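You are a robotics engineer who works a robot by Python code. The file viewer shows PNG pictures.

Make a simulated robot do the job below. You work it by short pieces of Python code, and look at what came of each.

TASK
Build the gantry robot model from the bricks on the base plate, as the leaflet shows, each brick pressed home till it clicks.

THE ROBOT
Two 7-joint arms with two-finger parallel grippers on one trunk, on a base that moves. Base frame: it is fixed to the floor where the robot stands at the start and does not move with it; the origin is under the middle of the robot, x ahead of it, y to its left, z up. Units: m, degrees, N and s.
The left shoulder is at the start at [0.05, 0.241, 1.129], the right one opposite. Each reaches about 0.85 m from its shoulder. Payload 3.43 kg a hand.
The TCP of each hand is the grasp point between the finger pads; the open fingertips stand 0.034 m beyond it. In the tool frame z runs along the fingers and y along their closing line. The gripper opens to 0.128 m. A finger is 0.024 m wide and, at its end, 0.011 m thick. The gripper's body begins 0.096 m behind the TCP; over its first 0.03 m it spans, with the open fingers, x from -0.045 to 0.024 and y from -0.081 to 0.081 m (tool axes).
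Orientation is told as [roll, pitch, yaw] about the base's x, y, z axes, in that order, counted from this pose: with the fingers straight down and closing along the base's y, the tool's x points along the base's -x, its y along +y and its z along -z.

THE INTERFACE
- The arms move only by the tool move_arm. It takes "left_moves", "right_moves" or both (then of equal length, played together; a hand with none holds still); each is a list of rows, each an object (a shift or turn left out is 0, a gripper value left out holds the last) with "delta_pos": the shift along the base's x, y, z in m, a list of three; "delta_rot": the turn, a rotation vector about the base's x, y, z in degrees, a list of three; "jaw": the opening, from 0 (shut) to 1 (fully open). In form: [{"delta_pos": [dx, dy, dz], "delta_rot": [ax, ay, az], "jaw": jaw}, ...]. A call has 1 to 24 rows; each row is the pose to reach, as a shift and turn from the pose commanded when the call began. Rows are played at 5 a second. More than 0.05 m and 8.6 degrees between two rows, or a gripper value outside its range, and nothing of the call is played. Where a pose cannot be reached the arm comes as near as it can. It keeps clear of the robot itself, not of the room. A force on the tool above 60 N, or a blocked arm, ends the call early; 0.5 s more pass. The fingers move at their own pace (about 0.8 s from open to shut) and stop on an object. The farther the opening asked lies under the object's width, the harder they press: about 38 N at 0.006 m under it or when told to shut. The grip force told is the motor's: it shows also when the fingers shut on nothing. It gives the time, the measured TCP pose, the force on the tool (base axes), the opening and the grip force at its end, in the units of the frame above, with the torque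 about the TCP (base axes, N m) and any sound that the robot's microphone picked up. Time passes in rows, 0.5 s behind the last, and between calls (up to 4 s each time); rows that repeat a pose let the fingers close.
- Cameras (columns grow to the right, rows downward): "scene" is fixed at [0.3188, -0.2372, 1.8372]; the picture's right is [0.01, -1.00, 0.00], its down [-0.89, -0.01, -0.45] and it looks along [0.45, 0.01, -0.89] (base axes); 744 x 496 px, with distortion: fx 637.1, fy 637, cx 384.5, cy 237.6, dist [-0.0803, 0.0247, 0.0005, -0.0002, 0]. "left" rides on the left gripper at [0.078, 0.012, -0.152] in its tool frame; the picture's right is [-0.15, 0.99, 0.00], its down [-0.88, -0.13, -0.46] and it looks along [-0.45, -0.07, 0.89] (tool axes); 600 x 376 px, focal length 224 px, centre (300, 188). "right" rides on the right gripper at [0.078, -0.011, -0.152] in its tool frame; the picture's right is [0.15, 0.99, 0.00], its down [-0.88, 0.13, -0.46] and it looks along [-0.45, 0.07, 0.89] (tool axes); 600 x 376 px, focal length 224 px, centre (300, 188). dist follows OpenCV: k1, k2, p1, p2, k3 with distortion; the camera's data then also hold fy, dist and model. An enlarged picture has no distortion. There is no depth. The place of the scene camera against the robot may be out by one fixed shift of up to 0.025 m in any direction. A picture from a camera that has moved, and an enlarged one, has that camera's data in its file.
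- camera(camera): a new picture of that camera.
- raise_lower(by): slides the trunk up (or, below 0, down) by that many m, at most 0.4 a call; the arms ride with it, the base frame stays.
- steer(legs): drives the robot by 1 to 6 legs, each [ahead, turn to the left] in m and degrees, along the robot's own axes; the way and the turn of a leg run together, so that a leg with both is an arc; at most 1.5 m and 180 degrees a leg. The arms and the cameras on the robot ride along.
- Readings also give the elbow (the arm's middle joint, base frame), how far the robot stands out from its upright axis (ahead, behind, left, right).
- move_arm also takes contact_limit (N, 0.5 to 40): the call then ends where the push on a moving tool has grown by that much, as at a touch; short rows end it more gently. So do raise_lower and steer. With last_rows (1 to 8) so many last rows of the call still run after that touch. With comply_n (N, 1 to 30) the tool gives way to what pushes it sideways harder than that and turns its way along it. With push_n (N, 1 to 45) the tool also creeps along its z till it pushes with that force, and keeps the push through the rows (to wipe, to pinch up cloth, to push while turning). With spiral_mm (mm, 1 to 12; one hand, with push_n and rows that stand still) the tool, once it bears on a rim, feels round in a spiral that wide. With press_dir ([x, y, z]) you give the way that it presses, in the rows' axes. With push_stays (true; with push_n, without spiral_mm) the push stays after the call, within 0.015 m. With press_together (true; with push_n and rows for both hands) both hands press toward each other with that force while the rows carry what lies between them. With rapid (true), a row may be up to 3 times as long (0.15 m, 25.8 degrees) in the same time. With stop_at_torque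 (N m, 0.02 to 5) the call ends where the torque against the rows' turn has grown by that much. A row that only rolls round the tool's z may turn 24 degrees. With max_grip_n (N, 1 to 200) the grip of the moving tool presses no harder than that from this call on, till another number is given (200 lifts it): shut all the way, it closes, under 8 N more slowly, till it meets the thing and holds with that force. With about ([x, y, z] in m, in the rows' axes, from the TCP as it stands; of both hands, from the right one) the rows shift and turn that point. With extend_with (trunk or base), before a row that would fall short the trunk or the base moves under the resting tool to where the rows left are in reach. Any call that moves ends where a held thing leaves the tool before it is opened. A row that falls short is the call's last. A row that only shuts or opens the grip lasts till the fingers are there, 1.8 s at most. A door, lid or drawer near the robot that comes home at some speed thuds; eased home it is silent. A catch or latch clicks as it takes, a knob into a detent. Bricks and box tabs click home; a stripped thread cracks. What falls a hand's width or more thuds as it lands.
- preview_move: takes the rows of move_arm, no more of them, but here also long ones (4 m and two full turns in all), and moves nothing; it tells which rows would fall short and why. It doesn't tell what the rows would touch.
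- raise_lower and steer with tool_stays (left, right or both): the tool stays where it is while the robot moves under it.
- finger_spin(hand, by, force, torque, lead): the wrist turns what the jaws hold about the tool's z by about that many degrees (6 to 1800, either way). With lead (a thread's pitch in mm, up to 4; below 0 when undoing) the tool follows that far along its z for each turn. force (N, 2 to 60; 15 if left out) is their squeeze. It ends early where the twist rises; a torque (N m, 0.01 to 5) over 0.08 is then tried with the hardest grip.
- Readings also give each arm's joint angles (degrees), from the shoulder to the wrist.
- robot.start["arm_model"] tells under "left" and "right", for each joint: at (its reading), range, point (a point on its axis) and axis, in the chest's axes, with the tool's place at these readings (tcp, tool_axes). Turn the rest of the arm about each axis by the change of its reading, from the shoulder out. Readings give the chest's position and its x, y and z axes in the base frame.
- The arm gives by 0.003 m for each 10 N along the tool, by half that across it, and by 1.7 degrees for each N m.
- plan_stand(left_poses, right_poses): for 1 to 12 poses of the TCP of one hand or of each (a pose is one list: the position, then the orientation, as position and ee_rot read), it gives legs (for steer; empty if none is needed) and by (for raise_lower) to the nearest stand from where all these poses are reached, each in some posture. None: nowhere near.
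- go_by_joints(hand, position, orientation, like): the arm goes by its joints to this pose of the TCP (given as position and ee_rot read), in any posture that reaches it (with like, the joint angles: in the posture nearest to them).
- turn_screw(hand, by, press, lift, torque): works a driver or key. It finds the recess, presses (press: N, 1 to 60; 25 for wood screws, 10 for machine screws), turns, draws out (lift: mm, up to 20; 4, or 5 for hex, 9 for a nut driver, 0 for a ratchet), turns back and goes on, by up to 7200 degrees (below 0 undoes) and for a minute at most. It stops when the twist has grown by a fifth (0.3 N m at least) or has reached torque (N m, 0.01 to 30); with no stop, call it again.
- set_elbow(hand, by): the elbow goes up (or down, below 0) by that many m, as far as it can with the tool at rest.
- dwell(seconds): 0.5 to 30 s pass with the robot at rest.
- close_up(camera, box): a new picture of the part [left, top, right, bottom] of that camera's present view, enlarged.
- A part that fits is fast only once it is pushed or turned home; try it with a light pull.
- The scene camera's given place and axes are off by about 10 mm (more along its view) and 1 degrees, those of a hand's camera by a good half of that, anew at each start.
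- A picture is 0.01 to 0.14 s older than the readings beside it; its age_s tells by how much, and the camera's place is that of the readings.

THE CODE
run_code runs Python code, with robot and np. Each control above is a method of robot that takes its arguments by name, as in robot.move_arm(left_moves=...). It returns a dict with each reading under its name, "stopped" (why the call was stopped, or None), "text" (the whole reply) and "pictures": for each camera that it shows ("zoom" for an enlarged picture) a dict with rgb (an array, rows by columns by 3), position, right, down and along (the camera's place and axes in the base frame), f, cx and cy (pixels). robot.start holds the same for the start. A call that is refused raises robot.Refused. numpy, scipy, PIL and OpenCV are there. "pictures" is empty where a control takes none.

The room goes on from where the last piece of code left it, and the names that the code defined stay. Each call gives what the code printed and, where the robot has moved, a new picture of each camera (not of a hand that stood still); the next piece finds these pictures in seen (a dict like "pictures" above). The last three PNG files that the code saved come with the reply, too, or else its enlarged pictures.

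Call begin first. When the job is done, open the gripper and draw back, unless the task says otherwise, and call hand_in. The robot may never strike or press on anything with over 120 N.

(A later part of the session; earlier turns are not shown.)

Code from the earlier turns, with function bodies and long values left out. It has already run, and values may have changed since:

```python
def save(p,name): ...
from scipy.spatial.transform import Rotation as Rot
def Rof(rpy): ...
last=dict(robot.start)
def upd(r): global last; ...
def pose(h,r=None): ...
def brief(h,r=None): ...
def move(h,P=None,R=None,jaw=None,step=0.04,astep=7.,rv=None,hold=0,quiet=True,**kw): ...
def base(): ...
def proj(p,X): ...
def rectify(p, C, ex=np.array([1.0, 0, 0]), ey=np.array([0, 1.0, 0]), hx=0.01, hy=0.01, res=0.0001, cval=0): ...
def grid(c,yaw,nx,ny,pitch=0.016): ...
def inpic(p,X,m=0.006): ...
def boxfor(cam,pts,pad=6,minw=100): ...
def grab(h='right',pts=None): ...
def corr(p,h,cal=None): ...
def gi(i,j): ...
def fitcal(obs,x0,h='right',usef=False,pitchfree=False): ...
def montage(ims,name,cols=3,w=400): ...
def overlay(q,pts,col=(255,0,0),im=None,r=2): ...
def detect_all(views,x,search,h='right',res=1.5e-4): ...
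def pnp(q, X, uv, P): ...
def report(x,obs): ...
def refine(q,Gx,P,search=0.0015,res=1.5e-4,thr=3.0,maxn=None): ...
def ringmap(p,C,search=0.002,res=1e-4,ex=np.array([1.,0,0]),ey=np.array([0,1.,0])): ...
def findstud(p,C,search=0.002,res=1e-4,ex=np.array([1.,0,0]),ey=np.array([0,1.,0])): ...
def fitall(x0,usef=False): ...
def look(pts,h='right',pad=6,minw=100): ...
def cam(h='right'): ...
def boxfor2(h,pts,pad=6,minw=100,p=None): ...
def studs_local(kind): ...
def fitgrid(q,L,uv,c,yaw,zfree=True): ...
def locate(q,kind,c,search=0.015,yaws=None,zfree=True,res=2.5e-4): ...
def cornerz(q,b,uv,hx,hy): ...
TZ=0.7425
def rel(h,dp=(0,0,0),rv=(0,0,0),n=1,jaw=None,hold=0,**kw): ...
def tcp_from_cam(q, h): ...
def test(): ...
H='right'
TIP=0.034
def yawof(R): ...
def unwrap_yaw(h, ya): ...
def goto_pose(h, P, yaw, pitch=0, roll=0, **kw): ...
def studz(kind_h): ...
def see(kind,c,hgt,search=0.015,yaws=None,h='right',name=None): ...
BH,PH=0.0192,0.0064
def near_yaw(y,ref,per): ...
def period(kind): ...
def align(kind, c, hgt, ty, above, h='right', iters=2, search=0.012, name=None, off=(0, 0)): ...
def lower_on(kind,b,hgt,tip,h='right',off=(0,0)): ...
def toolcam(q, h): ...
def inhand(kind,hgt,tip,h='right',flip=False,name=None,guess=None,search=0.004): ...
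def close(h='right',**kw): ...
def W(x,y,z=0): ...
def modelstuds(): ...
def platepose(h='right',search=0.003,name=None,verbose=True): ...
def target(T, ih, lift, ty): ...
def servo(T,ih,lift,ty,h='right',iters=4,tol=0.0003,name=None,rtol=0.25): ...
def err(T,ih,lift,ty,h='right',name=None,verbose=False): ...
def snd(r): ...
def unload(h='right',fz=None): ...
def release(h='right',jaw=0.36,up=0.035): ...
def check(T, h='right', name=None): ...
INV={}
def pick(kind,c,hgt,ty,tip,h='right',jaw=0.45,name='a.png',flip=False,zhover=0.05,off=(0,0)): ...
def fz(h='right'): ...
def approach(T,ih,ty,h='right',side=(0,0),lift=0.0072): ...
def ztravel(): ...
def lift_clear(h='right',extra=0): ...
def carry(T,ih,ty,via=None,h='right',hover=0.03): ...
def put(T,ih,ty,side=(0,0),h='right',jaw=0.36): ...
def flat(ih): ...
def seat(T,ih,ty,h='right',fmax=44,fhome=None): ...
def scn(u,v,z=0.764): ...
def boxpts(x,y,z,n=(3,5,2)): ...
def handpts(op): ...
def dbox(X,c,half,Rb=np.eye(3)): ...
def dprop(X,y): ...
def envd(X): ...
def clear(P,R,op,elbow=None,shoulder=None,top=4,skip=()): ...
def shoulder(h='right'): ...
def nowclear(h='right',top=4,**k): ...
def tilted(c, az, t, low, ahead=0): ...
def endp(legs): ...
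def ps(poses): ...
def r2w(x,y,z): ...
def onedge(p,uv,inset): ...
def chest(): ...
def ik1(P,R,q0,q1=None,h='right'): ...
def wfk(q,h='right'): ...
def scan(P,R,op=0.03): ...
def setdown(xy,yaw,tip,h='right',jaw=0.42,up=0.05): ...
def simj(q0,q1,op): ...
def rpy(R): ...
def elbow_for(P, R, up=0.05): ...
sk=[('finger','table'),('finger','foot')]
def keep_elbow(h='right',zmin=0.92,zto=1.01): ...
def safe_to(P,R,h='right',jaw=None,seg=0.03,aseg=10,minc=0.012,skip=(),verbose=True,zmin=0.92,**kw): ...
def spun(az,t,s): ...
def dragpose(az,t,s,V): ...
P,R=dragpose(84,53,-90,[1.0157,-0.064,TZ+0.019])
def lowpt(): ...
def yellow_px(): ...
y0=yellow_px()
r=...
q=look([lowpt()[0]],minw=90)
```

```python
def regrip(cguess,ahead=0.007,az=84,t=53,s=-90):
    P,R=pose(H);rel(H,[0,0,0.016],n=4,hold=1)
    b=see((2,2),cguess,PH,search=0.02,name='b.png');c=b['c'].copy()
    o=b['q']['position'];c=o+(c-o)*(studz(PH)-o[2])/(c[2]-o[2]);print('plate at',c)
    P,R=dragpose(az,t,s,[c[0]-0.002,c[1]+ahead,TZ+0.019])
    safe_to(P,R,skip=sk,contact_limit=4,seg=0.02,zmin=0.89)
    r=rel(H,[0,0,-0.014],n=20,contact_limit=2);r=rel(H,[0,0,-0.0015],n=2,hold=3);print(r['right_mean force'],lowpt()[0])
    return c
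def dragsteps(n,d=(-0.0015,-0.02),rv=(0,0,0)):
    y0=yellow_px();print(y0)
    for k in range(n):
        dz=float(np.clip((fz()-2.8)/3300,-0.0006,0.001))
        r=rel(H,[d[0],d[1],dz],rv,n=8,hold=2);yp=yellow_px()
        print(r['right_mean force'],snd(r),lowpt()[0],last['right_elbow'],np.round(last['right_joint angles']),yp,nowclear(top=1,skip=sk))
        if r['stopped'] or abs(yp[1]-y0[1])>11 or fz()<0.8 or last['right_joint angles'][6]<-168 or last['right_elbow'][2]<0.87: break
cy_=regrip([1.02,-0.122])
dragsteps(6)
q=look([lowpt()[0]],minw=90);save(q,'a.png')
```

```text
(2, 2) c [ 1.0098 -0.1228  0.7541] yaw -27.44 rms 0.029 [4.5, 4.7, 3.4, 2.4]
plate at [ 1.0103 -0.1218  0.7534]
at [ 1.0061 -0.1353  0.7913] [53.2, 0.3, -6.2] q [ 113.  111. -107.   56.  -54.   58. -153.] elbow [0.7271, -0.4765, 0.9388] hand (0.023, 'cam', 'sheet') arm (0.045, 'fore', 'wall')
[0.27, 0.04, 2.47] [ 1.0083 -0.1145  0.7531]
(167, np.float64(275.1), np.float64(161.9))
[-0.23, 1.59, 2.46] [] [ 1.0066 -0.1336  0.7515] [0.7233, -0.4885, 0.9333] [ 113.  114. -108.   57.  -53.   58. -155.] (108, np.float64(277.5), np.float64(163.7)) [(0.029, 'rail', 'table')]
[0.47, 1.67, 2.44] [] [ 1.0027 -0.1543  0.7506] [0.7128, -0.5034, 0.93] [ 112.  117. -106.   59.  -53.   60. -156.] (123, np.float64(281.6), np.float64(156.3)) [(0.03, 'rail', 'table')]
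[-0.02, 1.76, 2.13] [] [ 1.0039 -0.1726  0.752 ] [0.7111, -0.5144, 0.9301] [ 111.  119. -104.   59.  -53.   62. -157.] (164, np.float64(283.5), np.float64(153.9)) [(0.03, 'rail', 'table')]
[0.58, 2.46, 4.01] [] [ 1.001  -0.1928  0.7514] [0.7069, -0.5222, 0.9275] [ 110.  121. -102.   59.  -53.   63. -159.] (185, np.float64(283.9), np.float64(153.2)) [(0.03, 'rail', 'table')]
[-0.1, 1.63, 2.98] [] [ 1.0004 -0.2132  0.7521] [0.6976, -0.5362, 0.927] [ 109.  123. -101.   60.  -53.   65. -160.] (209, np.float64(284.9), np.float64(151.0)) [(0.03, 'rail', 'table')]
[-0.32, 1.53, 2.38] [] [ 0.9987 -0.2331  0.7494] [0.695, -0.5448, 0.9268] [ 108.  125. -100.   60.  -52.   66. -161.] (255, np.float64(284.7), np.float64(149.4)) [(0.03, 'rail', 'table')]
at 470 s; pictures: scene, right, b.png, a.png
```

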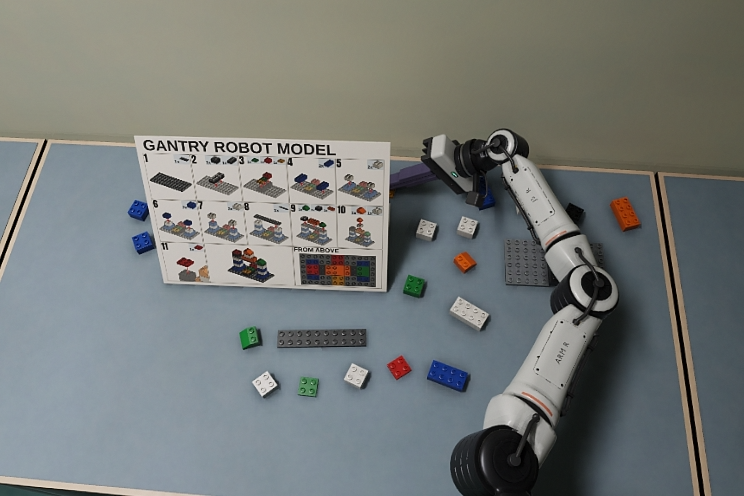

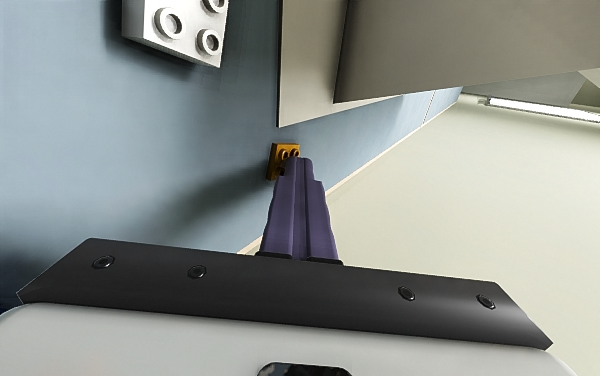

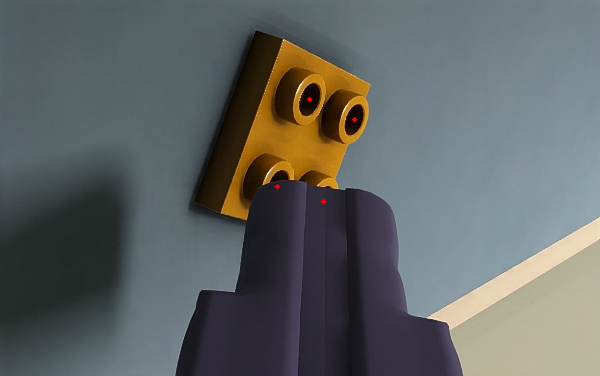

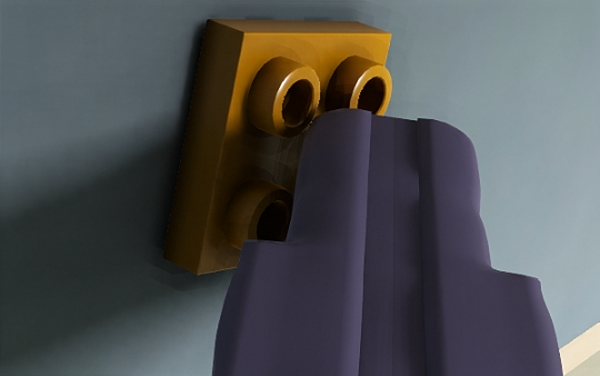

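```python
P,R=pose(H);ab=R@np.array([0,-0.011,0.034]);ax=-R[:,0]*(-9.0)
print(ax,Rot.from_rotvec(ax,degrees=True).as_matrix()@R[:,2])
r=rel(H,[0,0,0],ax,n=8,hold=2,about=[float(a) for a in ab]);brief(H);print(r['right_mean force'],lowpt()[0],nowclear(top=5,skip=sk),yellow_px())
dragsteps(5,d=(-0.004,-0.02))
q=look([lowpt()[0]],minw=90);save(q,'a.png')
```

```text
[-8.9472  0.972   0.0471] [ 0.0717  0.6947 -0.7157]
right P [ 0.9959 -0.2512  0.7822] rot [44.4  0.1 -6.3] F [-0.1  0.1  2.7] T [ 0.05 -0.03  0.02] op 0.0 g 29.2 q [ 100.  122.  -96.   61.  -57.   67. -154.] stop None ["right joints allow a turn about the tool's z of: [360.0, -20.0]", 'stops so far: 1']
[0.29, 0.23, 2.7] [ 0.9994 -0.2347  0.752 ] [(0.038, 'j6', 'wall'), (0.043, 'rail', 'wall'), (0.045, 'body', 'wall'), (0.047, 'wrist', 'wall'), (0.052, 'rail', 'table')] (291, np.float64(285.9), np.float64(149.3))
(305, np.float64(285.6), np.float64(149.6))
[0.17, 1.67, 2.65] [] [ 0.9959 -0.2547  0.7513] [0.6964, -0.5463, 0.9499] [ 102.  124.  -95.   62.  -58.   69. -156.] (323, np.float64(286.3), np.float64(148.9)) [(0.041, 'j6', 'wall')]
[0.32, 1.9, 2.38] [] [ 0.9904 -0.2734  0.751 ] [0.69, -0.5565, 0.9527] [ 102.  127.  -95.   63.  -58.   70. -157.] (338, np.float64(286.9), np.float64(148.5)) [(0.047, 'j6', 'wall')]
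[0.46, 1.67, 2.4] [] [ 0.9864 -0.2937  0.7512] [0.6808, -0.5694, 0.9484] [ 101.  129.  -94.   63.  -58.   72. -158.] (342, np.float64(286.4), np.float64(148.5)) [(0.048, 'j6', 'wall')]
[0.27, 0.08, 0.94] [] [ 0.9826 -0.3152  0.7508] [0.6718, -0.578, 0.9495] [ 101.  132.  -93.   63.  -57.   73. -160.] (400, np.float64(285.3), np.float64(149.7)) [(0.05, 'j6', 'wall')]
[0.14, 2.62, 3.8] [] [ 0.9781 -0.3323  0.7511] [0.663, -0.5854, 0.9459] [ 101.  134.  -93.   63.  -57.   74. -162.] (382, np.float64(285.4), np.float64(149.9)) [(0.052, 'rail', 'table')]
at 483 s; pictures: scene, right, a.png
```

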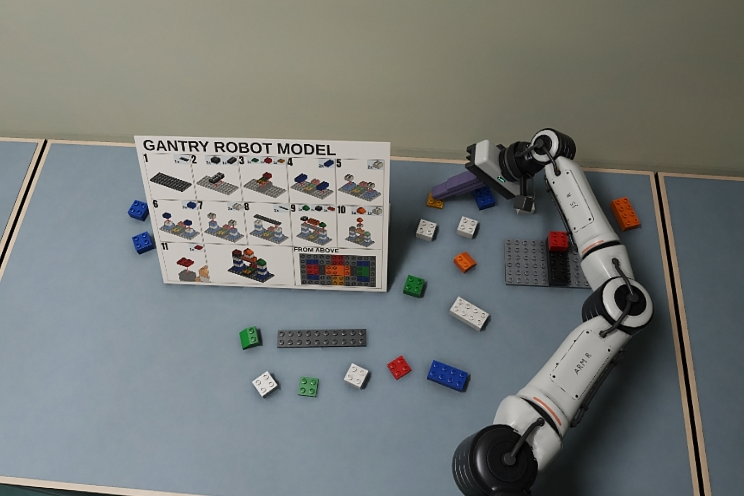

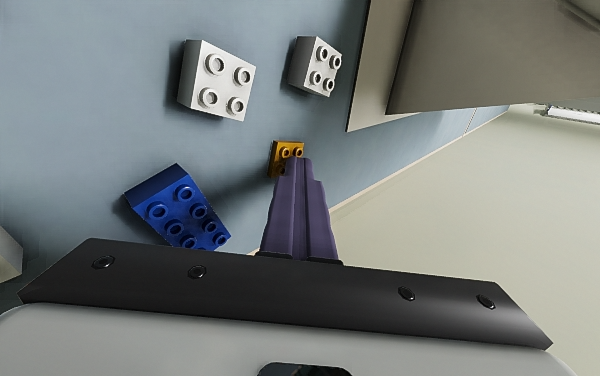

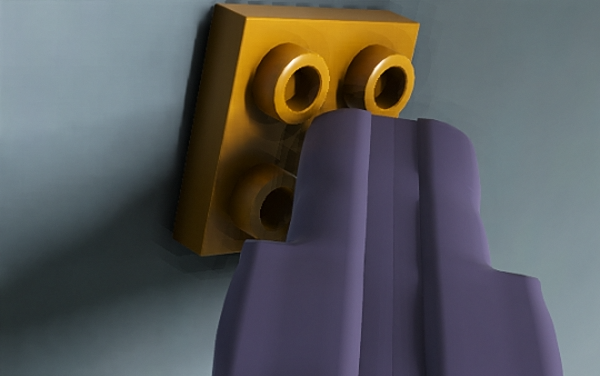

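```python
rel(H,[0,0,0.045],n=8,hold=1)
safe_to([0.965,-0.37,0.83],[0,0,-12],jaw=0.45)
INV['yplate']=see((2,2),[0.978,-0.333],PH,name='a.png')
qn=np.array(last['right_joint angles'])
for yw in (10,15,19):
    for j1 in (50,70,90):
        q,e=ik1([0.987,-0.419,0.785],Rof([0,0,yw]),qn,j1);print(yw,np.round(q),round(e,2))
```

```text
at [ 0.9658 -0.3688  0.8312] [0.0, 0.3, -12.2] q [  60.  122.  -72.   64.  -73.   90. -135.] elbow [0.7032, -0.5162, 1.0613] hand (0.031, 'finger', 'table') arm (0.066, 'fore', 'wall')
(2, 2) c [ 0.9726 -0.3297  0.7533] yaw -13.04 rms 0.005 [5.2, 5.1, 4.9, 0]
10 [  50.  122.  -87.   57.  -55.   76. -171.] 0.0
10 [  70.  121.  -84.   57.  -75.   86. -166.] 0.0
10 [  90.  120.  -82.   57.  -94.   97. -165.] 0.0
15 [  55.  123.  -86.   59.  -61.   78. -172.] 0.6
15 [  70.  121.  -84.   57.  -75.   86. -171.] 0.0
15 [  90.  120.  -82.   57.  -94.   97. -170.] 0.0
19 [  59.  124.  -85.   62.  -66.   79. -172.] 1.38
19 [  72.  122.  -84.   60.  -78.   87. -172.] 0.73
19 [  89.  121.  -82.   59.  -94.   96. -172.] 0.55
at 490 s; pictures: scene, right, a.png
```

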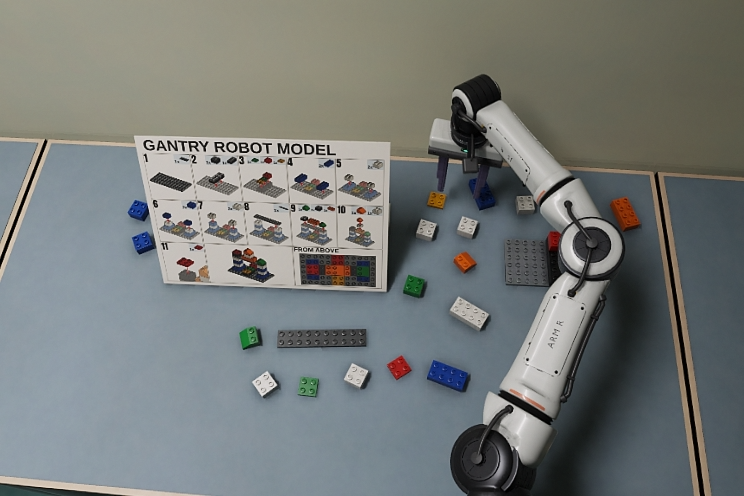

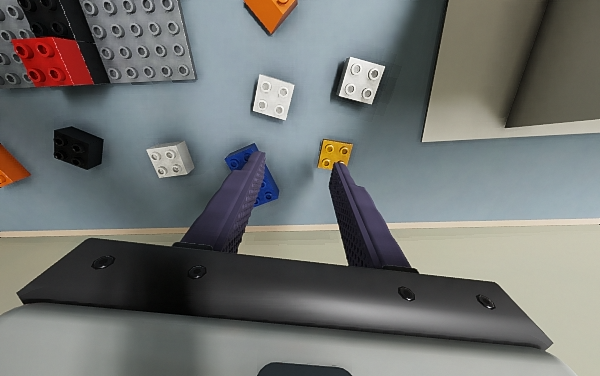

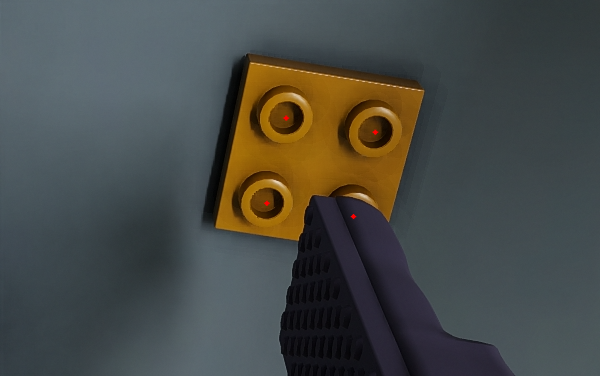

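```python
safe_to([0.987,-0.419,0.815],[0,0,11.5],minc=0.008)
b=see((4,2),[0.987,-0.419],BH);Pc,Rc=tcp_from_cam(b['q'],H)
d=np.r_[b['c'][:2],b['c'][2]-0.0237+0.007+TIP]-Pc;print(d)
r=rel(H,d,n=8,hold=1,contact_limit=5);brief(H)
close();rel(H,[0,0,0.012],n=4,hold=1);brief(H)
q=look([pose(H)[0]+[0,0,-0.02]],minw=130);save(q,'a.png')
bb=locate(q,(4,2),pose(H)[0]+[0,0,-0.0173],0.005,np.arange(5,25,1.));print(bb['c'],bb['yaw'],bb['rms'])
setdown([0.967,-0.425],-10,0.007,jaw=0.4)
INV['blue24a']=see((4,2),[0.967,-0.425],BH,name='b.png')
```

```text
at [ 0.9858 -0.417   0.8162] [-0.3, 0.1, 11.6] q [  64.  122.  -78.   56.  -74.   89. -168.] elbow [0.7044, -0.5217, 1.051] hand (0.026, 'rail', 'wall') arm (0.046, 'fore', 'wall')
(4, 2) c [ 0.9878 -0.4203  0.7666] yaw 18.95 rms 0.027 [4.8, 4.8, 4.6, 4.6, 4.7, 4.2, 4.0, 4.3]
[ 0.0017 -0.0018 -0.0325]
right P [ 0.9883 -0.421   0.7842] rot [-0.3  0.1 11.6] F [0.2 0.5 0.1] T [-0.01 -0.06 -0.03] op 0.0578 g 0.0 q [  67.  121.  -84.   57.  -73.   85. -168.] stop None ["right joints allow a turn about the tool's z of: [360.0, 0.0]", 'stops so far: 1']
right P [ 0.9883 -0.4209  0.7842] rot [-0.3  0.1 11.6] F [0.6 0.5 1.2] T [ 0.   -0.02  0.  ] op 0.0305 g 37.7 q [  67.  121.  -84.   57.  -73.   85. -168.] stop None ["right joints allow a turn about the tool's z of: [360.0, 0.0]", 'stops so far: 1']
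right P [ 0.9886 -0.4206  0.7961] rot [-0.3  0.1 11.6] F [ 0.7  0.2 -0.4] T [0.01 0.   0.02] op 0.0305 g 37.8 q [  66.  121.  -81.   56.  -74.   87. -168.] stop None ["right joints allow a turn about the tool's z of: [360.0, 0.0]", 'stops so far: 1']
[ 0.9847 -0.4203  0.7785] 10.689194858092042 0.024
right P [ 0.9659 -0.4229  0.7882] rot [ -0.1  -0.1 -10. ] F [ 0.2 -0.2 -0.6] T [ 0.03 -0.01 -0.01] op 0.0305 g 38.0 q [  66.  126.  -84.   66.  -72.   83. -143.] stop None ["right joints allow a turn about the tool's z of: [360.0, -30.0]", 'stops so far: 1']
right P [ 0.9663 -0.4246  0.7827] rot [ -0.2   0.3 -10.1] F [-1.   0.1  0.9] T [-0.02 -0.02  0.  ] op 0.0305 g 38.0 q [  66.  126.  -85.   65.  -71.   83. -143.] stop stopped in row 10 (right hand): the force on the tool changed by as much as was asked; the commanded pose now lies on the row's line, as far along as the tool got ["right joints allow a turn about the tool's z of: [360.0, -30.0]", 'stops so far: 1', "stopped in row 10 (right hand): the force on the tool changed by as much as was asked; the commanded pose now lies on the row's line, as far along as the tool got"]
[]
(4, 2) c [ 0.9617 -0.4227  0.7665] yaw -10.86 rms 0.016 [4.9, 4.8, 4.8, 4.7, 4.8, 4.8, 4.4, 4.1]
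at 507 s; pictures: scene, right, a.png, b.png
```

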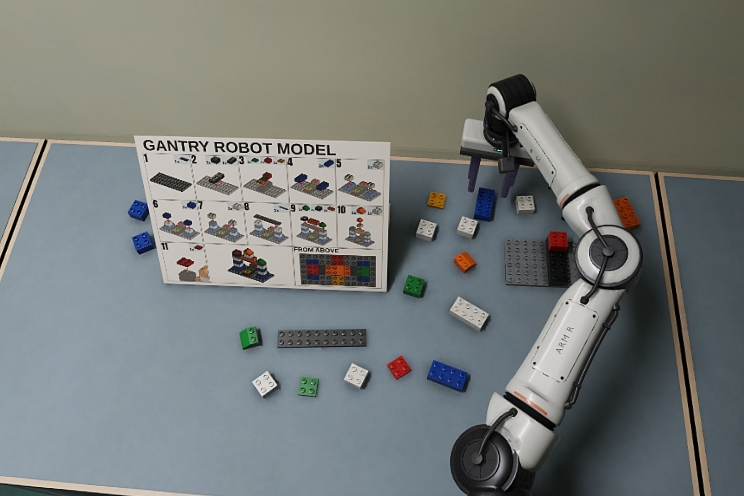

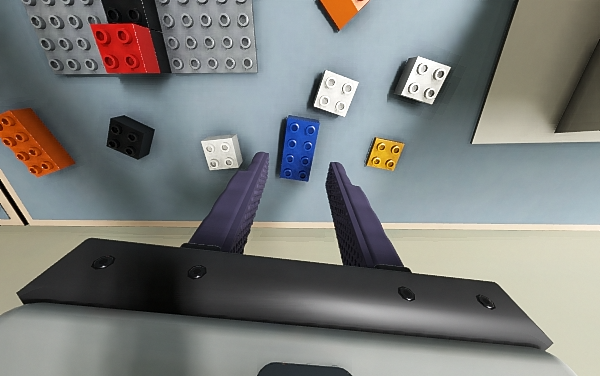

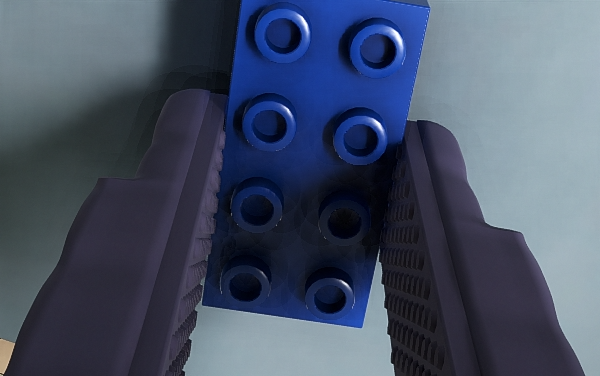

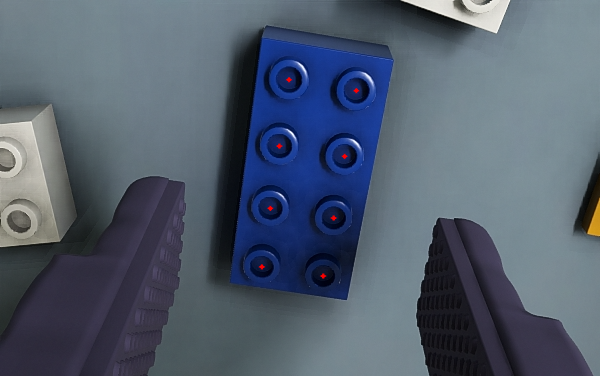

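```python
safe_to([0.972,-0.33,0.818],[0,0,-13],jaw=0.45)
ih=pick((2,2),INV['yplate']['c'],PH,-13,0.0012,zhover=0.04)
safe_to([0.90,-0.38,0.845],[0,0,-15]);safe_to([0.78,-0.34,0.84],[0,0,-15]);safe_to([0.712,-0.268,0.83],[0,0,-10])
setdown([0.712,-0.268],-10,0.0012)
INV['yplate']=see((2,2),[0.712,-0.268],PH,name='b.png')
safe_to([0.62,-0.16,0.88],[0,0,0])
r=move('left',P=r2w(0.38,0.12,0.98),R=[0,0,base()[2]-90]);r=move('left',P=r2w(0.42,0.15,0.98),R=[0,-25,base()[2]-20],quiet=False)
```

```text
at [ 0.9729 -0.3305  0.8169] [-0.2, 0.3, -13.0] q [  54.  116.  -69.   60.  -71.   88. -132.] elbow [0.72, -0.4843, 1.0584] hand (0.041, 'finger', 'table') arm (0.061, 'fore', 'wall')
right P [ 0.9726 -0.3294  0.8164] rot [ -0.1   0.3 -13. ] F [-0.3 -0.5  0.3] T [-0.01 -0.02  0.  ] op 0.0573 g 0.1 q [  54.  116.  -68.   60.  -71.   88. -132.] stop None ["right joints allow a turn about the tool's z of: [350.0, -40.0]", 'stops so far: 1']
(2, 2) c [ 0.972  -0.3299  0.7546] yaw -13.05 rms 0.011 [5.1, 5.2, 4.8, 4.9]
  dp [ -1.2  -0.2 -21.2] rv [ 0.2  -0.45  0.  ]
(2, 2) c [ 0.9727 -0.33    0.7537] yaw -13.03 rms 0.009 [5.1, 5.2, 4.8, 4.9]
  down [ -0.   -0.5 -16.4]
right P [ 0.9719 -0.33    0.779 ] rot [  0.5  -0.1 -13. ] F [0.  0.6 0.1] T [ 0.01  0.01 -0.03] op 0.0573 g 0.0 q [  60.  116.  -78.   64.  -72.   82. -131.] stop None ["right joints allow a turn about the tool's z of: [350.0, -40.0]", 'stops so far: 1']
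(2, 2) c [ 0.9725 -0.3297  0.7527] yaw -13.03 rms 0.011 [5.0, 5.0, 4.8, 4.9]
  tips over table mm 1.89 centre off [0.8 0. ]
right P [ 0.9715 -0.3295  0.7774] rot [  0.4  -0.1 -13. ] F [-0.1  0.7 -0.2] T [0.03 0.02 0.  ] op 0.0307 g 38.0 q [  60.  116.  -78.   64.  -72.   82. -131.] stop None ["right joints allow a turn about the tool's z of: [350.0, -40.0]", 'stops so far: 1']
right P [ 0.9712 -0.3308  0.8299] rot [  0.4  -0.1 -13. ] F [-0.4  0.4 -0.4] T [-0.01  0.   -0.03] op 0.0307 g 38.0 q [  56.  117.  -67.   62.  -73.   90. -132.] stop None ["right joints allow a turn about the tool's z of: [350.0, -40.0]", 'stops so far: 1']
in hand mm [  1.17   0.14 -23.82] rot [-0.07 -0.73 -0.13] rms 0.013 n 4
at [ 0.8992 -0.38    0.8448] [-0.1, -0.1, -14.9] q [  61.  134.  -73.   86.  -70.   87. -124.] elbow [0.6619, -0.5641, 1.0872] hand (0.033, 'body', 'sheet') arm (0.08, 'fore', 'sheet')
at [ 0.7819 -0.3412  0.8373] [-0.3, 0.2, -15.0] q [  65.  142.  -69.  115.  -70.   87. -102.] elbow [0.6306, -0.5984, 1.0841] hand (0.041, 'rail', 'sheet') arm (0.109, 'fore', 'sheet')
at [ 0.7117 -0.2671  0.8292] [0.0, 0.1, -10.3] q [ 61. 134. -60. 126. -69.  84. -86.] elbow [0.6618, -0.5634, 1.087] hand (0.039, 'rail', 'sheet') arm (0.138, 'fore', 'sheet')
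right P [ 0.7128 -0.2673  0.7822] rot [ 0.   0.1 -9.8] F [-0.3 -0.2  0.4] T [0.03 0.03 0.  ] op 0.0307 g 38.0 q [ 60. 133. -70. 128. -76.  76. -85.] stop None ["right joints allow a turn about the tool's z of: [270.0, -90.0]", 'stops so far: 1']
right P [ 0.7112 -0.2679  0.7775] rot [ 0.   0.1 -9.8] F [-0.1  0.7  0.8] T [0.02 0.   0.02] op 0.0307 g 38.3 q [ 60. 133. -70. 128. -76.  75. -85.] stop stopped in row 12 (right hand): the force on the tool changed by as much as was asked; the commanded pose now lies on the row's line, as far along as the tool got ["right joints allow a turn about the tool's z of: [270.0, -90.0]", 'stops so far: 1', "stopped in row 12 (right hand): the force on the tool changed by as much as was asked; the commanded pose now lies on the row's line, as far along as the tool got"]
[]
(2, 2) c [ 0.7107 -0.2678  0.7539] yaw -9.86 rms 0.01 [5.0, 5.1, 4.7, 4.6]
at [ 0.6206 -0.1603  0.8823] [-0.3, -0.1, 0.1] q [ 39. 107. -18. 124. -66. 100. -64.] elbow [0.7289, -0.4293, 1.0613] hand (0.054, 'finger', 'table') arm (0.177, 'fore', 'sheet')
left P [ 0.0654 -0.0168  0.9814] rot [  3.2 -15.   39.8] F [-0.1  0.7  0.7] T [-0.04 -0.02  0.01] op 0.128 g 0.0 q [ 169.   25. -145.  110.  -28.   62.  173.] stop None ['left hand out of reach, approached as far as the arm can: row 9 (row 9: joint 1, 3, 7 at its end (1 is at the shoulder); short by 0.004 m and 9.0 degrees)', "left joints allow a turn about the tool's z of: [360.0, 0.0]", 'stops so far: 1']
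at 553 s; pictures: scene, right, left, a.png, b.png
```

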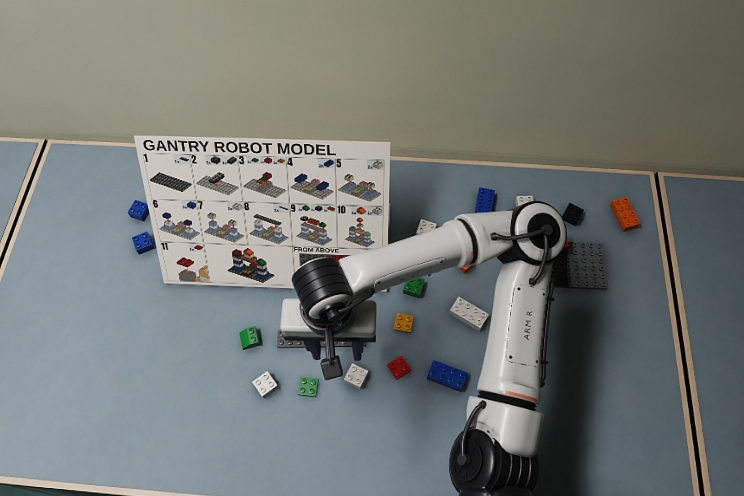

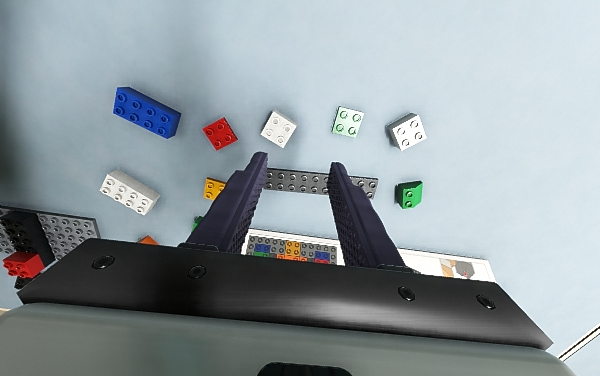

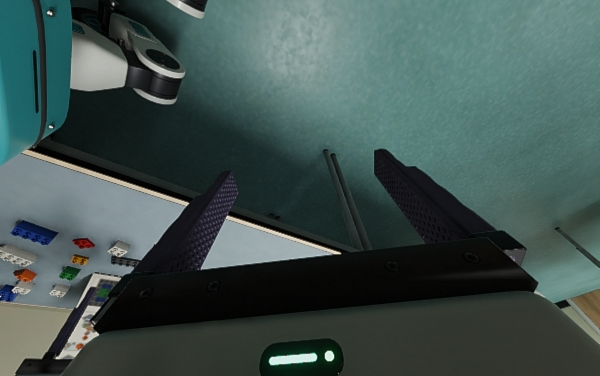

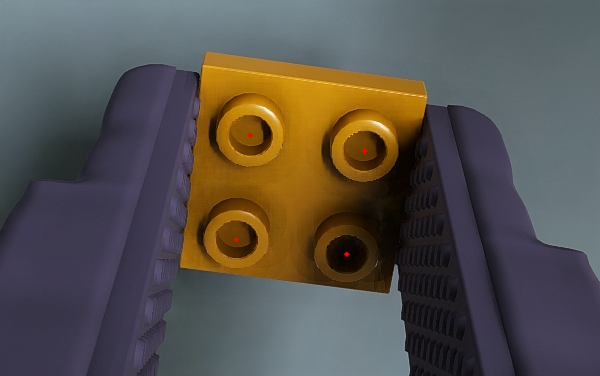

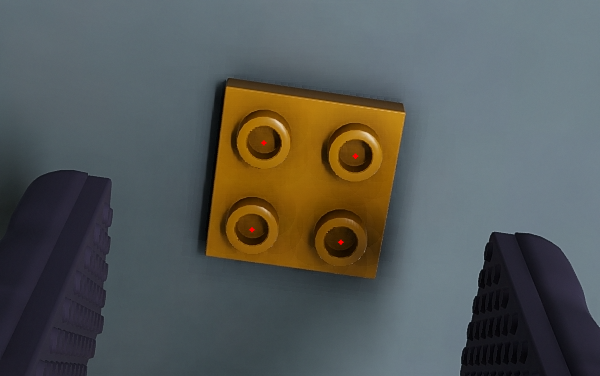

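```python
r=move('left',P=r2w(0.38,0.15,0.98),R=[0,0,base()[2]-130],quiet=False)
r=upd(robot.steer(legs=[[0.0,float(89.5-base()[2])],[0.60,0.0]]));print(r['stopped'],base(),nowclear(),snd(r),shoulder())
safe_to([0.74,0.36,0.86],[0,0,0],jaw=0.7)
INV['blueB']=see((2,2),[0.857,0.244],BH,name='a.png')
INV['blueA']=see((2,2),[0.9275,0.267],BH,name='b.png')
```

```text
left P [ 0.0539 -0.0421  0.9793] rot [  0.4  -0.3 -41.7] F [-0.3  0.2 -0.1] T [-0.03 -0.01 -0.03] op 0.128 g 0.0 q [ 144.   35. -113.  103.  -46.   92.  110.] stop None ["left joints allow a turn about the tool's z of: [290.0, -80.0]", 'stops so far: 1']
None [ 0.2022  0.1714 89.3   ] [(0.105, 'finger', 'table'), (0.116, 'elbow', 'sheet'), (0.118, 'upper', 'sheet'), (0.133, 'elbow', 'prop')] [] [0.4414 0.2175 0.9818]
at [0.7415 0.3615 0.8589] [0.0, -0.2, -0.2] q [ 58. 129. -54. 117. -68.  90. -96.] elbow [0.6899, 0.0655, 1.0887] hand (0.083, 'finger', 'table') arm (0.134, 'elbow', 'sheet')
(2, 2) c [0.8688 0.2537 0.7662] yaw -25.5 rms 9 [1.5, 1.8, 1.5, 1.8]
(2, 2) c [0.9125 0.252  0.7662] yaw 3.0 rms 9 [2.1, 2.5, 1.2, 1.3]
at 566 s; pictures: scene, right, left, a.png, b.png
```

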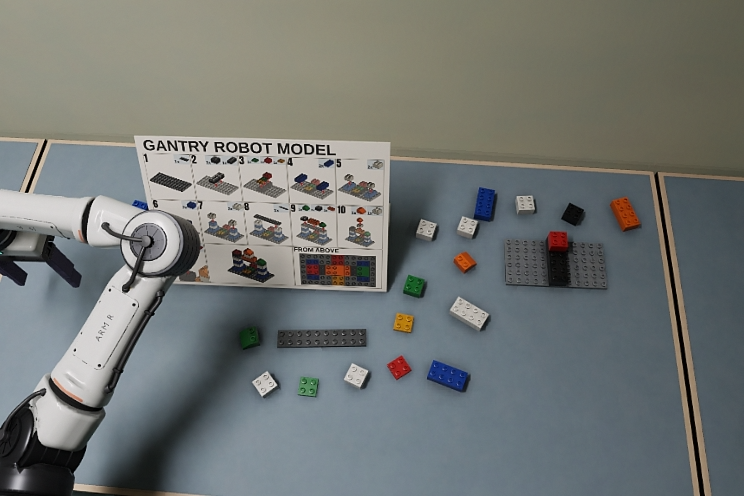

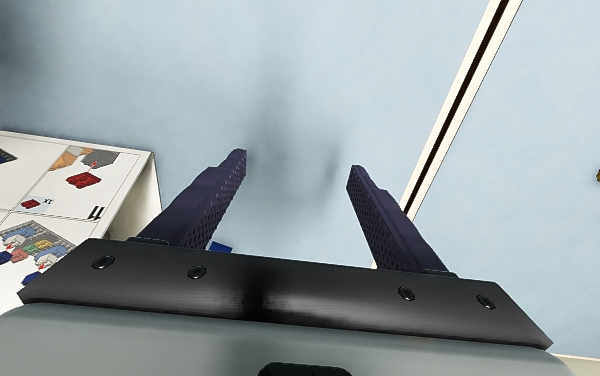

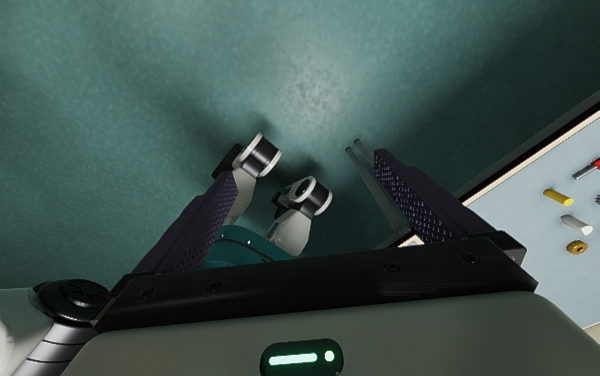

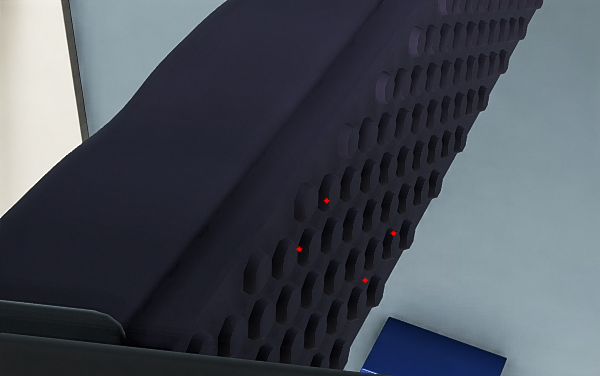

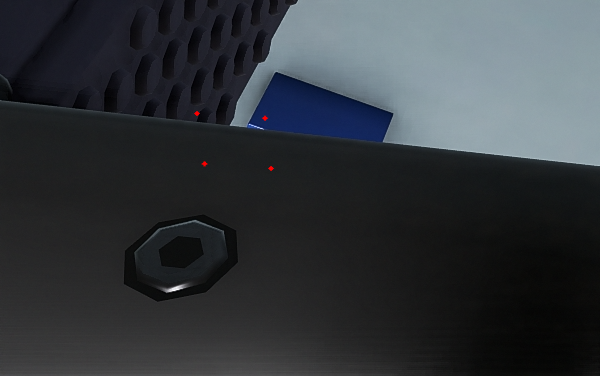

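```python
safe_to([0.92,0.37,0.86],[0,0,0],jaw=0.45)
INV['blueB']=see((2,2),[0.857,0.244],BH,name='a.png')
INV['blueA']=see((2,2),[0.9275,0.267],BH,name='b.png')
```

```text
at [0.9203 0.3701 0.8619] [0.0, 0.0, -0.1] q [  49.  114.  -50.   72.  -76.   96. -126.] elbow [0.7325, 0.1422, 1.0631] hand (0.082, 'finger', 'table') arm (0.089, 'fore', 'sheet')
(2, 2) c [0.8583 0.2403 0.7666] yaw 27.29 rms 0.009 [4.5, 4.7, 4.6, 4.8]
(2, 2) c [0.9301 0.2623 0.7667] yaw -17.88 rms 0.006 [4.9, 5.1, 4.8, 4.8]
at 573 s; pictures: scene, right, a.png, b.png
```

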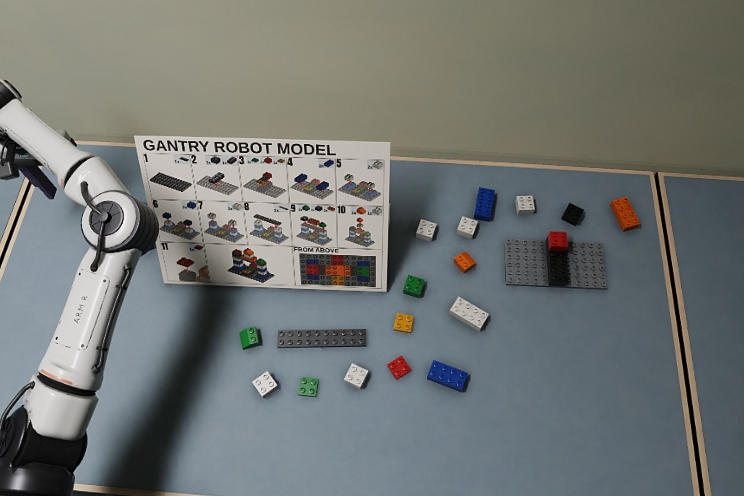

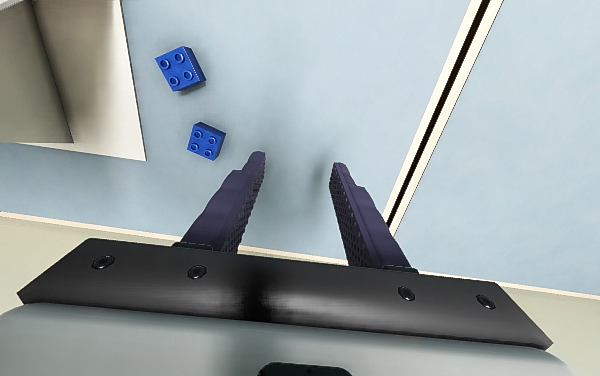

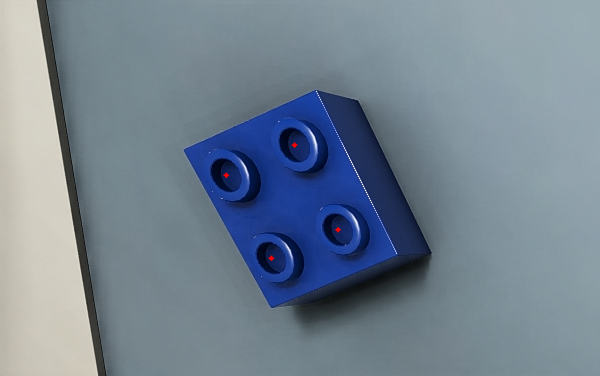

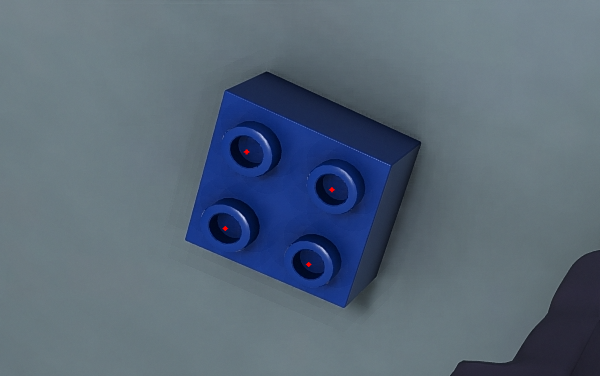

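```python
def tilted2(c,yaw,t,low):
    # fingers point toward 'yaw', camera underneath; the fingertips' middle over c
    R=Rof([0,-t,yaw]);X=np.array([[sx*0.012,0,TIP] for sx in(-1,1)])@R.T
    mid=R@np.array([0,0,TIP-0.007]);return np.array([c[0]-mid[0],c[1]-mid[1],TZ+low-X[:,2].min()]),R
qn=np.array(last['right_joint angles'])
for nm,yw in (('blueB',-62.7),('blueA',-107.9),('blueA',-17.9)):
    for t in (0,15,22,30):
        P,R=tilted2(INV[nm]['c'],yw,t,0.004);q,e=ik1(P,R,qn+[0,0,0,0,0,0,-yw*0.8],55);el=wfk(q)[2]
        print(nm,yw,t,np.round(q),round(e,2),clear(P,R,0.058,el,top=3,skip=[('finger','table')]),clear(P+[0,0,0.035],R,0.058,el,top=1))
```

```text
blueB -62.7 0 [ 55. 139. -82. 101. -67.  70. -68.] 0.0 [(0.001, 'rail', 'sheet'), (0.004, 'body', 'sheet'), (0.009, 'wrist', 'sheet')] [(0.005, 'rail', 'sheet')]
blueB -62.7 15 [ 55. 133. -76. 107. -83.  80. -52.] 0.0 [(0.023, 'finger', 'foot'), (0.029, 'rail', 'sheet'), (0.03, 'finger', 'sheet')] [(0.027, 'finger', 'sheet')]
blueB -62.7 22 [ 55. 130. -75. 109. -89.  87. -46.] 0.0 [(0.024, 'finger', 'foot'), (0.035, 'finger', 'sheet'), (0.045, 'rail', 'sheet')] [(0.028, 'finger', 'sheet')]
blueB -62.7 30 [ 55. 125. -74. 110. -96.  94. -40.] 0.0 [(0.025, 'finger', 'foot'), (0.038, 'finger', 'sheet'), (0.062, 'rail', 'sheet')] [(0.03, 'finger', 'sheet')]
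blueA -107.9 0 [ 55. 126. -79.  80. -67.  76. -30.] 0.0 [(0.009, 'fore', 'sheet'), (0.015, 'j6', 'sheet'), (0.027, 'wrist', 'sheet')] [(0.024, 'fore', 'sheet')]
blueA -107.9 15 [ 55. 115. -72.  70. -78.  95. -26.] 0.0 [(0.037, 'fore', 'sheet'), (0.05, 'finger', 'foot'), (0.078, 'rail', 'wall')] [(0.039, 'finger', 'table')]
blueA -107.9 22 [ 55. 108. -70.  65. -84. 103. -26.] 0.0 [(0.046, 'fore', 'sheet'), (0.05, 'finger', 'foot'), (0.073, 'rail', 'wall')] [(0.039, 'finger', 'table')]
blueA -107.9 30 [ 55. 101. -66.  57. -92. 111. -28.] 0.0 [(0.05, 'finger', 'foot'), (0.057, 'fore', 'sheet'), (0.068, 'rail', 'wall')] [(0.039, 'finger', 'table')]
blueA -17.9 0 [  55.  126.  -79.   80.  -67.   76. -120.] 0.0 [(0.009, 'fore', 'sheet'), (0.014, 'rail', 'sheet'), (0.015, 'body', 'sheet')] [(0.005, 'rail', 'sheet')]
blueA -17.9 15 [  55.  132.  -79.   98.  -84.   68. -102.] 0.0 [(0.01, 'rail', 'sheet'), (0.012, 'body', 'sheet'), (0.033, 'finger', 'foot')] [(0.003, 'rail', 'sheet')]
blueA -17.9 22 [ 55. 133. -79. 105. -94.  67. -93.] 0.0 [(0.009, 'rail', 'sheet'), (0.015, 'body', 'sheet'), (0.033, 'finger', 'foot')] [(0.002, 'rail', 'sheet')]
blueA -17.9 30 [  55.  133.  -80.  112. -106.   68.  -82.] 0.0 [(0.009, 'rail', 'sheet'), (0.019, 'body', 'sheet'), (0.034, 'finger', 'foot')] [(0.008, 'rail', 'sheet')]
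at 573 s; pictures: none, as the robot has not moved
```

```python
def tpick(nm,yw,t,jaw=0.41):
    P,R=tilted2(INV[nm]['c'],yw,t,0.004)
    safe_to(P+[0,0.04,0.05],R,jaw=jaw);safe_to(P+[0,0,0.028],R,contact_limit=6)
    b=see((2,2),INV[nm]['c'],BH,search=0.008);Pc,Rc=tcp_from_cam(b['q'],H);assert b['rms']<0.1
    Pg,_=tilted2(b['c'],yw,t,0.004+b['c'][2]-0.7662);d=Pg-Pc;print(d,nowclear());assert np.linalg.norm(d[:2])<0.006
    r=rel(H,d,n=8,hold=1,contact_limit=5);assert not r['stopped']
    close();q=look([b['c']],minw=100);save(q,'a.png')
    rel(H,[0,0.01,0.03],n=6,hold=1);safe_to(P+[-0.03,0.07,0.06],R);brief(H)
tpick('blueA',-107.9,15)
Pq,Rq=tilted2([0.60,0.50],-90,15,0.07)
safe_to([0.76,0.40,0.85],Rof([0,-15,-80]));safe_to([0.56,0.52,0.85],Rof([0,-15,-45]));print(nowclear())
```

```text
at [0.931  0.3077 0.8335] [-0.2, -14.7, -107.8] q [ 37. 113. -53.  65. -74.  99. -26.] elbow [0.7314, 0.1588, 1.0759] hand (0.054, 'finger', 'table') arm (0.076, 'fore', 'sheet')
at [0.9317 0.2686 0.809 ] [0.0, -15.1, -107.9] q [ 42. 118. -65.  70. -71.  93. -28.] elbow [0.7235, 0.1347, 1.0833] hand (0.032, 'finger', 'table') arm (0.051, 'fore', 'sheet')
(2, 2) c [0.9294 0.2638 0.7657] yaw -18.07 rms 0.023 [4.6, 4.6, 4.9, 4.0]
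[ 0.0012  0.0014 -0.0276] [(0.031, 'finger', 'table'), (0.051, 'fore', 'sheet'), (0.06, 'finger', 'foot'), (0.076, 'rail', 'sheet')]
right P [0.9324 0.2709 0.783 ] rot [  -0.1  -14.6 -107.9] F [ 0.3 -0.5  0.6] T [-0.01 -0.03  0.04] op 0.0307 g 38.2 q [ 44. 116. -69.  70. -71.  90. -27.] stop None ["right joints allow a turn about the tool's z of: [260.0, -140.0]", 'stops so far: 1']
at [0.9004 0.3369 0.8432] [0.2, -15.2, -108.0] q [ 35. 114. -47.  72. -74. 102. -18.] elbow [0.7322, 0.1643, 1.0785] hand (0.034, 'finger', 'table') arm (0.072, 'fore', 'sheet')
right P [0.9004 0.3369 0.8432] rot [   0.2  -15.2 -108. ] F [ 0.7 -0.1  0.5] T [-0.02  0.03  0.02] op 0.0307 g 38.2 q [ 35. 114. -47.  72. -74. 102. -18.] stop None ["right joints allow a turn about the tool's z of: [240.0, -150.0]", 'stops so far: 1']
at [0.7584 0.4004 0.8501] [0.1, -15.1, -79.8] q [ 33. 116. -34. 105. -72. 101. -11.] elbow [0.7261, 0.1583, 1.0926] hand (0.065, 'finger', 'table') arm (0.113, 'fore', 'sheet')
at [0.5594 0.5183 0.8494] [0.2, -15.1, -45.0] q [-24. 132.  24. 114. -59.  86.  -9.] elbow [0.6672, 0.3145, 1.1648] hand (0.072, 'finger', 'table') arm (0.15, 'elbow', 'sheet')
[(0.071, 'finger', 'table'), (0.177, 'upper', 'table'), (0.193, 'rail', 'table'), (0.214, 'cam', 'table')]
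at 614 s; pictures: scene, right, a.png
```

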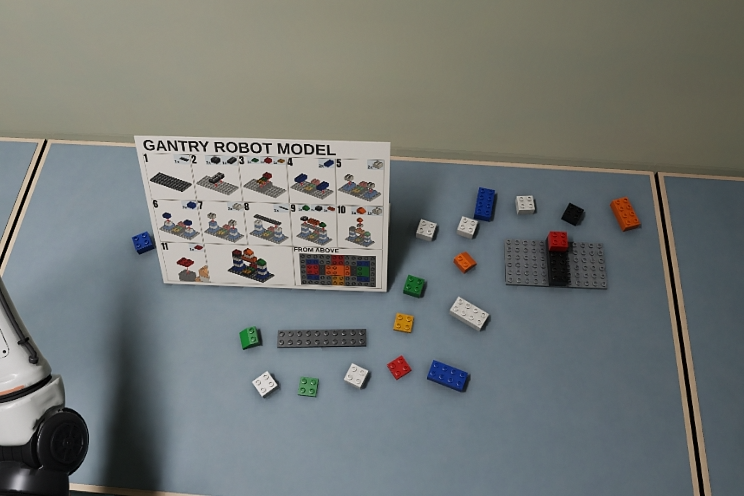

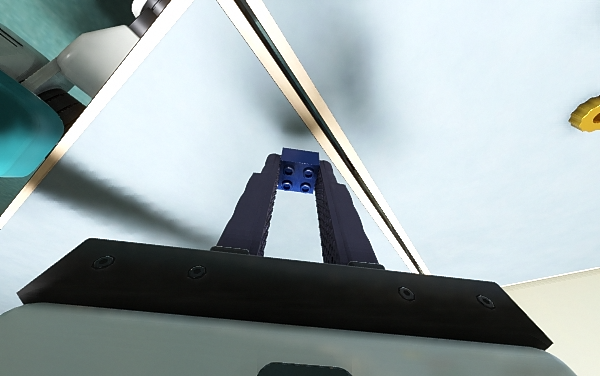

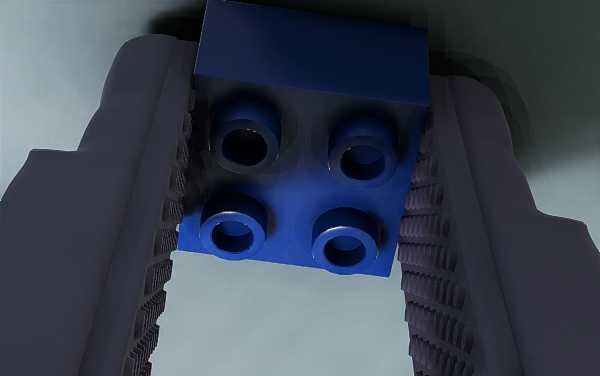

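```python
def tset(xy,yw,t):
    P,R=tilted2(xy,yw,t,0.004)
    safe_to(P+[0,0,0.05],R);safe_to(P+[0,0,0.005],R,skip=sk)
    r=rel(H,[0,0,-0.009],n=12,contact_limit=2.5);brief(H)
    r=rel(H,jaw=0.42,hold=2);print(snd(r));rel(H,[0,0,0.055],n=6,hold=1)
r=upd(robot.steer(legs=[[0.0,float(87.8-base()[2])],[-0.60,0.0]]));print(r['stopped'],base(),nowclear(),snd(r),shoulder());brief(H)
tset([0.515,-0.06],-20,15)
INV['blueA']=see((2,2),[0.515,-0.06],BH,name='a.png')
```

```text
None [ 0.1698 -0.4358 87.    ] [(0.07, 'finger', 'table'), (0.176, 'upper', 'table'), (0.193, 'rail', 'table'), (0.201, 'finger', 'sheet')] [] [ 0.4159 -0.3967  0.9785]
right P [ 0.5441 -0.101   0.8487] rot [  0.1 -15.  -47.1] F [ 0.8 -0.7 -0.8] T [-0.02  0.01  0.02] op 0.0307 g 38.0 q [-24. 132.  24. 114. -59.  86.  -9.] stop None ['stops so far: 1']
at [ 0.5098 -0.0584  0.8336] [0.1, -15.0, -20.2] q [-35. 136.  36. 113. -65.  82. -26.] elbow [0.6277, -0.264, 1.1603] hand (0.054, 'finger', 'table') arm (0.176, 'upper', 'table')
at [ 0.5091 -0.0573  0.7877] [-0.1, -15.0, -19.8] q [-42. 136.  36. 114. -71.  78. -23.] elbow [0.6319, -0.2459, 1.1407] hand (0.131, 'rail', 'table') arm (0.176, 'upper', 'table')
right P [ 0.5092 -0.0585  0.7816] rot [ -0.1 -14.9 -19.8] F [ 0.2 -0.4  0.9] T [ 0.   -0.02  0.  ] op 0.0307 g 37.9 q [-42. 136.  35. 114. -72.  77. -23.] stop stopped in row 12 (right hand): the force on the tool changed by as much as was asked; the commanded pose now lies on the row's line, as far along as the tool got ["right joints allow a turn about the tool's z of: [200.0, -150.0]", 'stops so far: 1', "stopped in row 12 (right hand): the force on the tool changed by as much as was asked; the commanded pose now lies on the row's line, as far along as the tool got"]
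[]
(2, 2) c [ 0.5159 -0.06    0.766 ] yaw -19.87 rms 0.008 [4.8, 4.7, 4.7, 4.6]
at 629 s; pictures: scene, right, left, a.png
```

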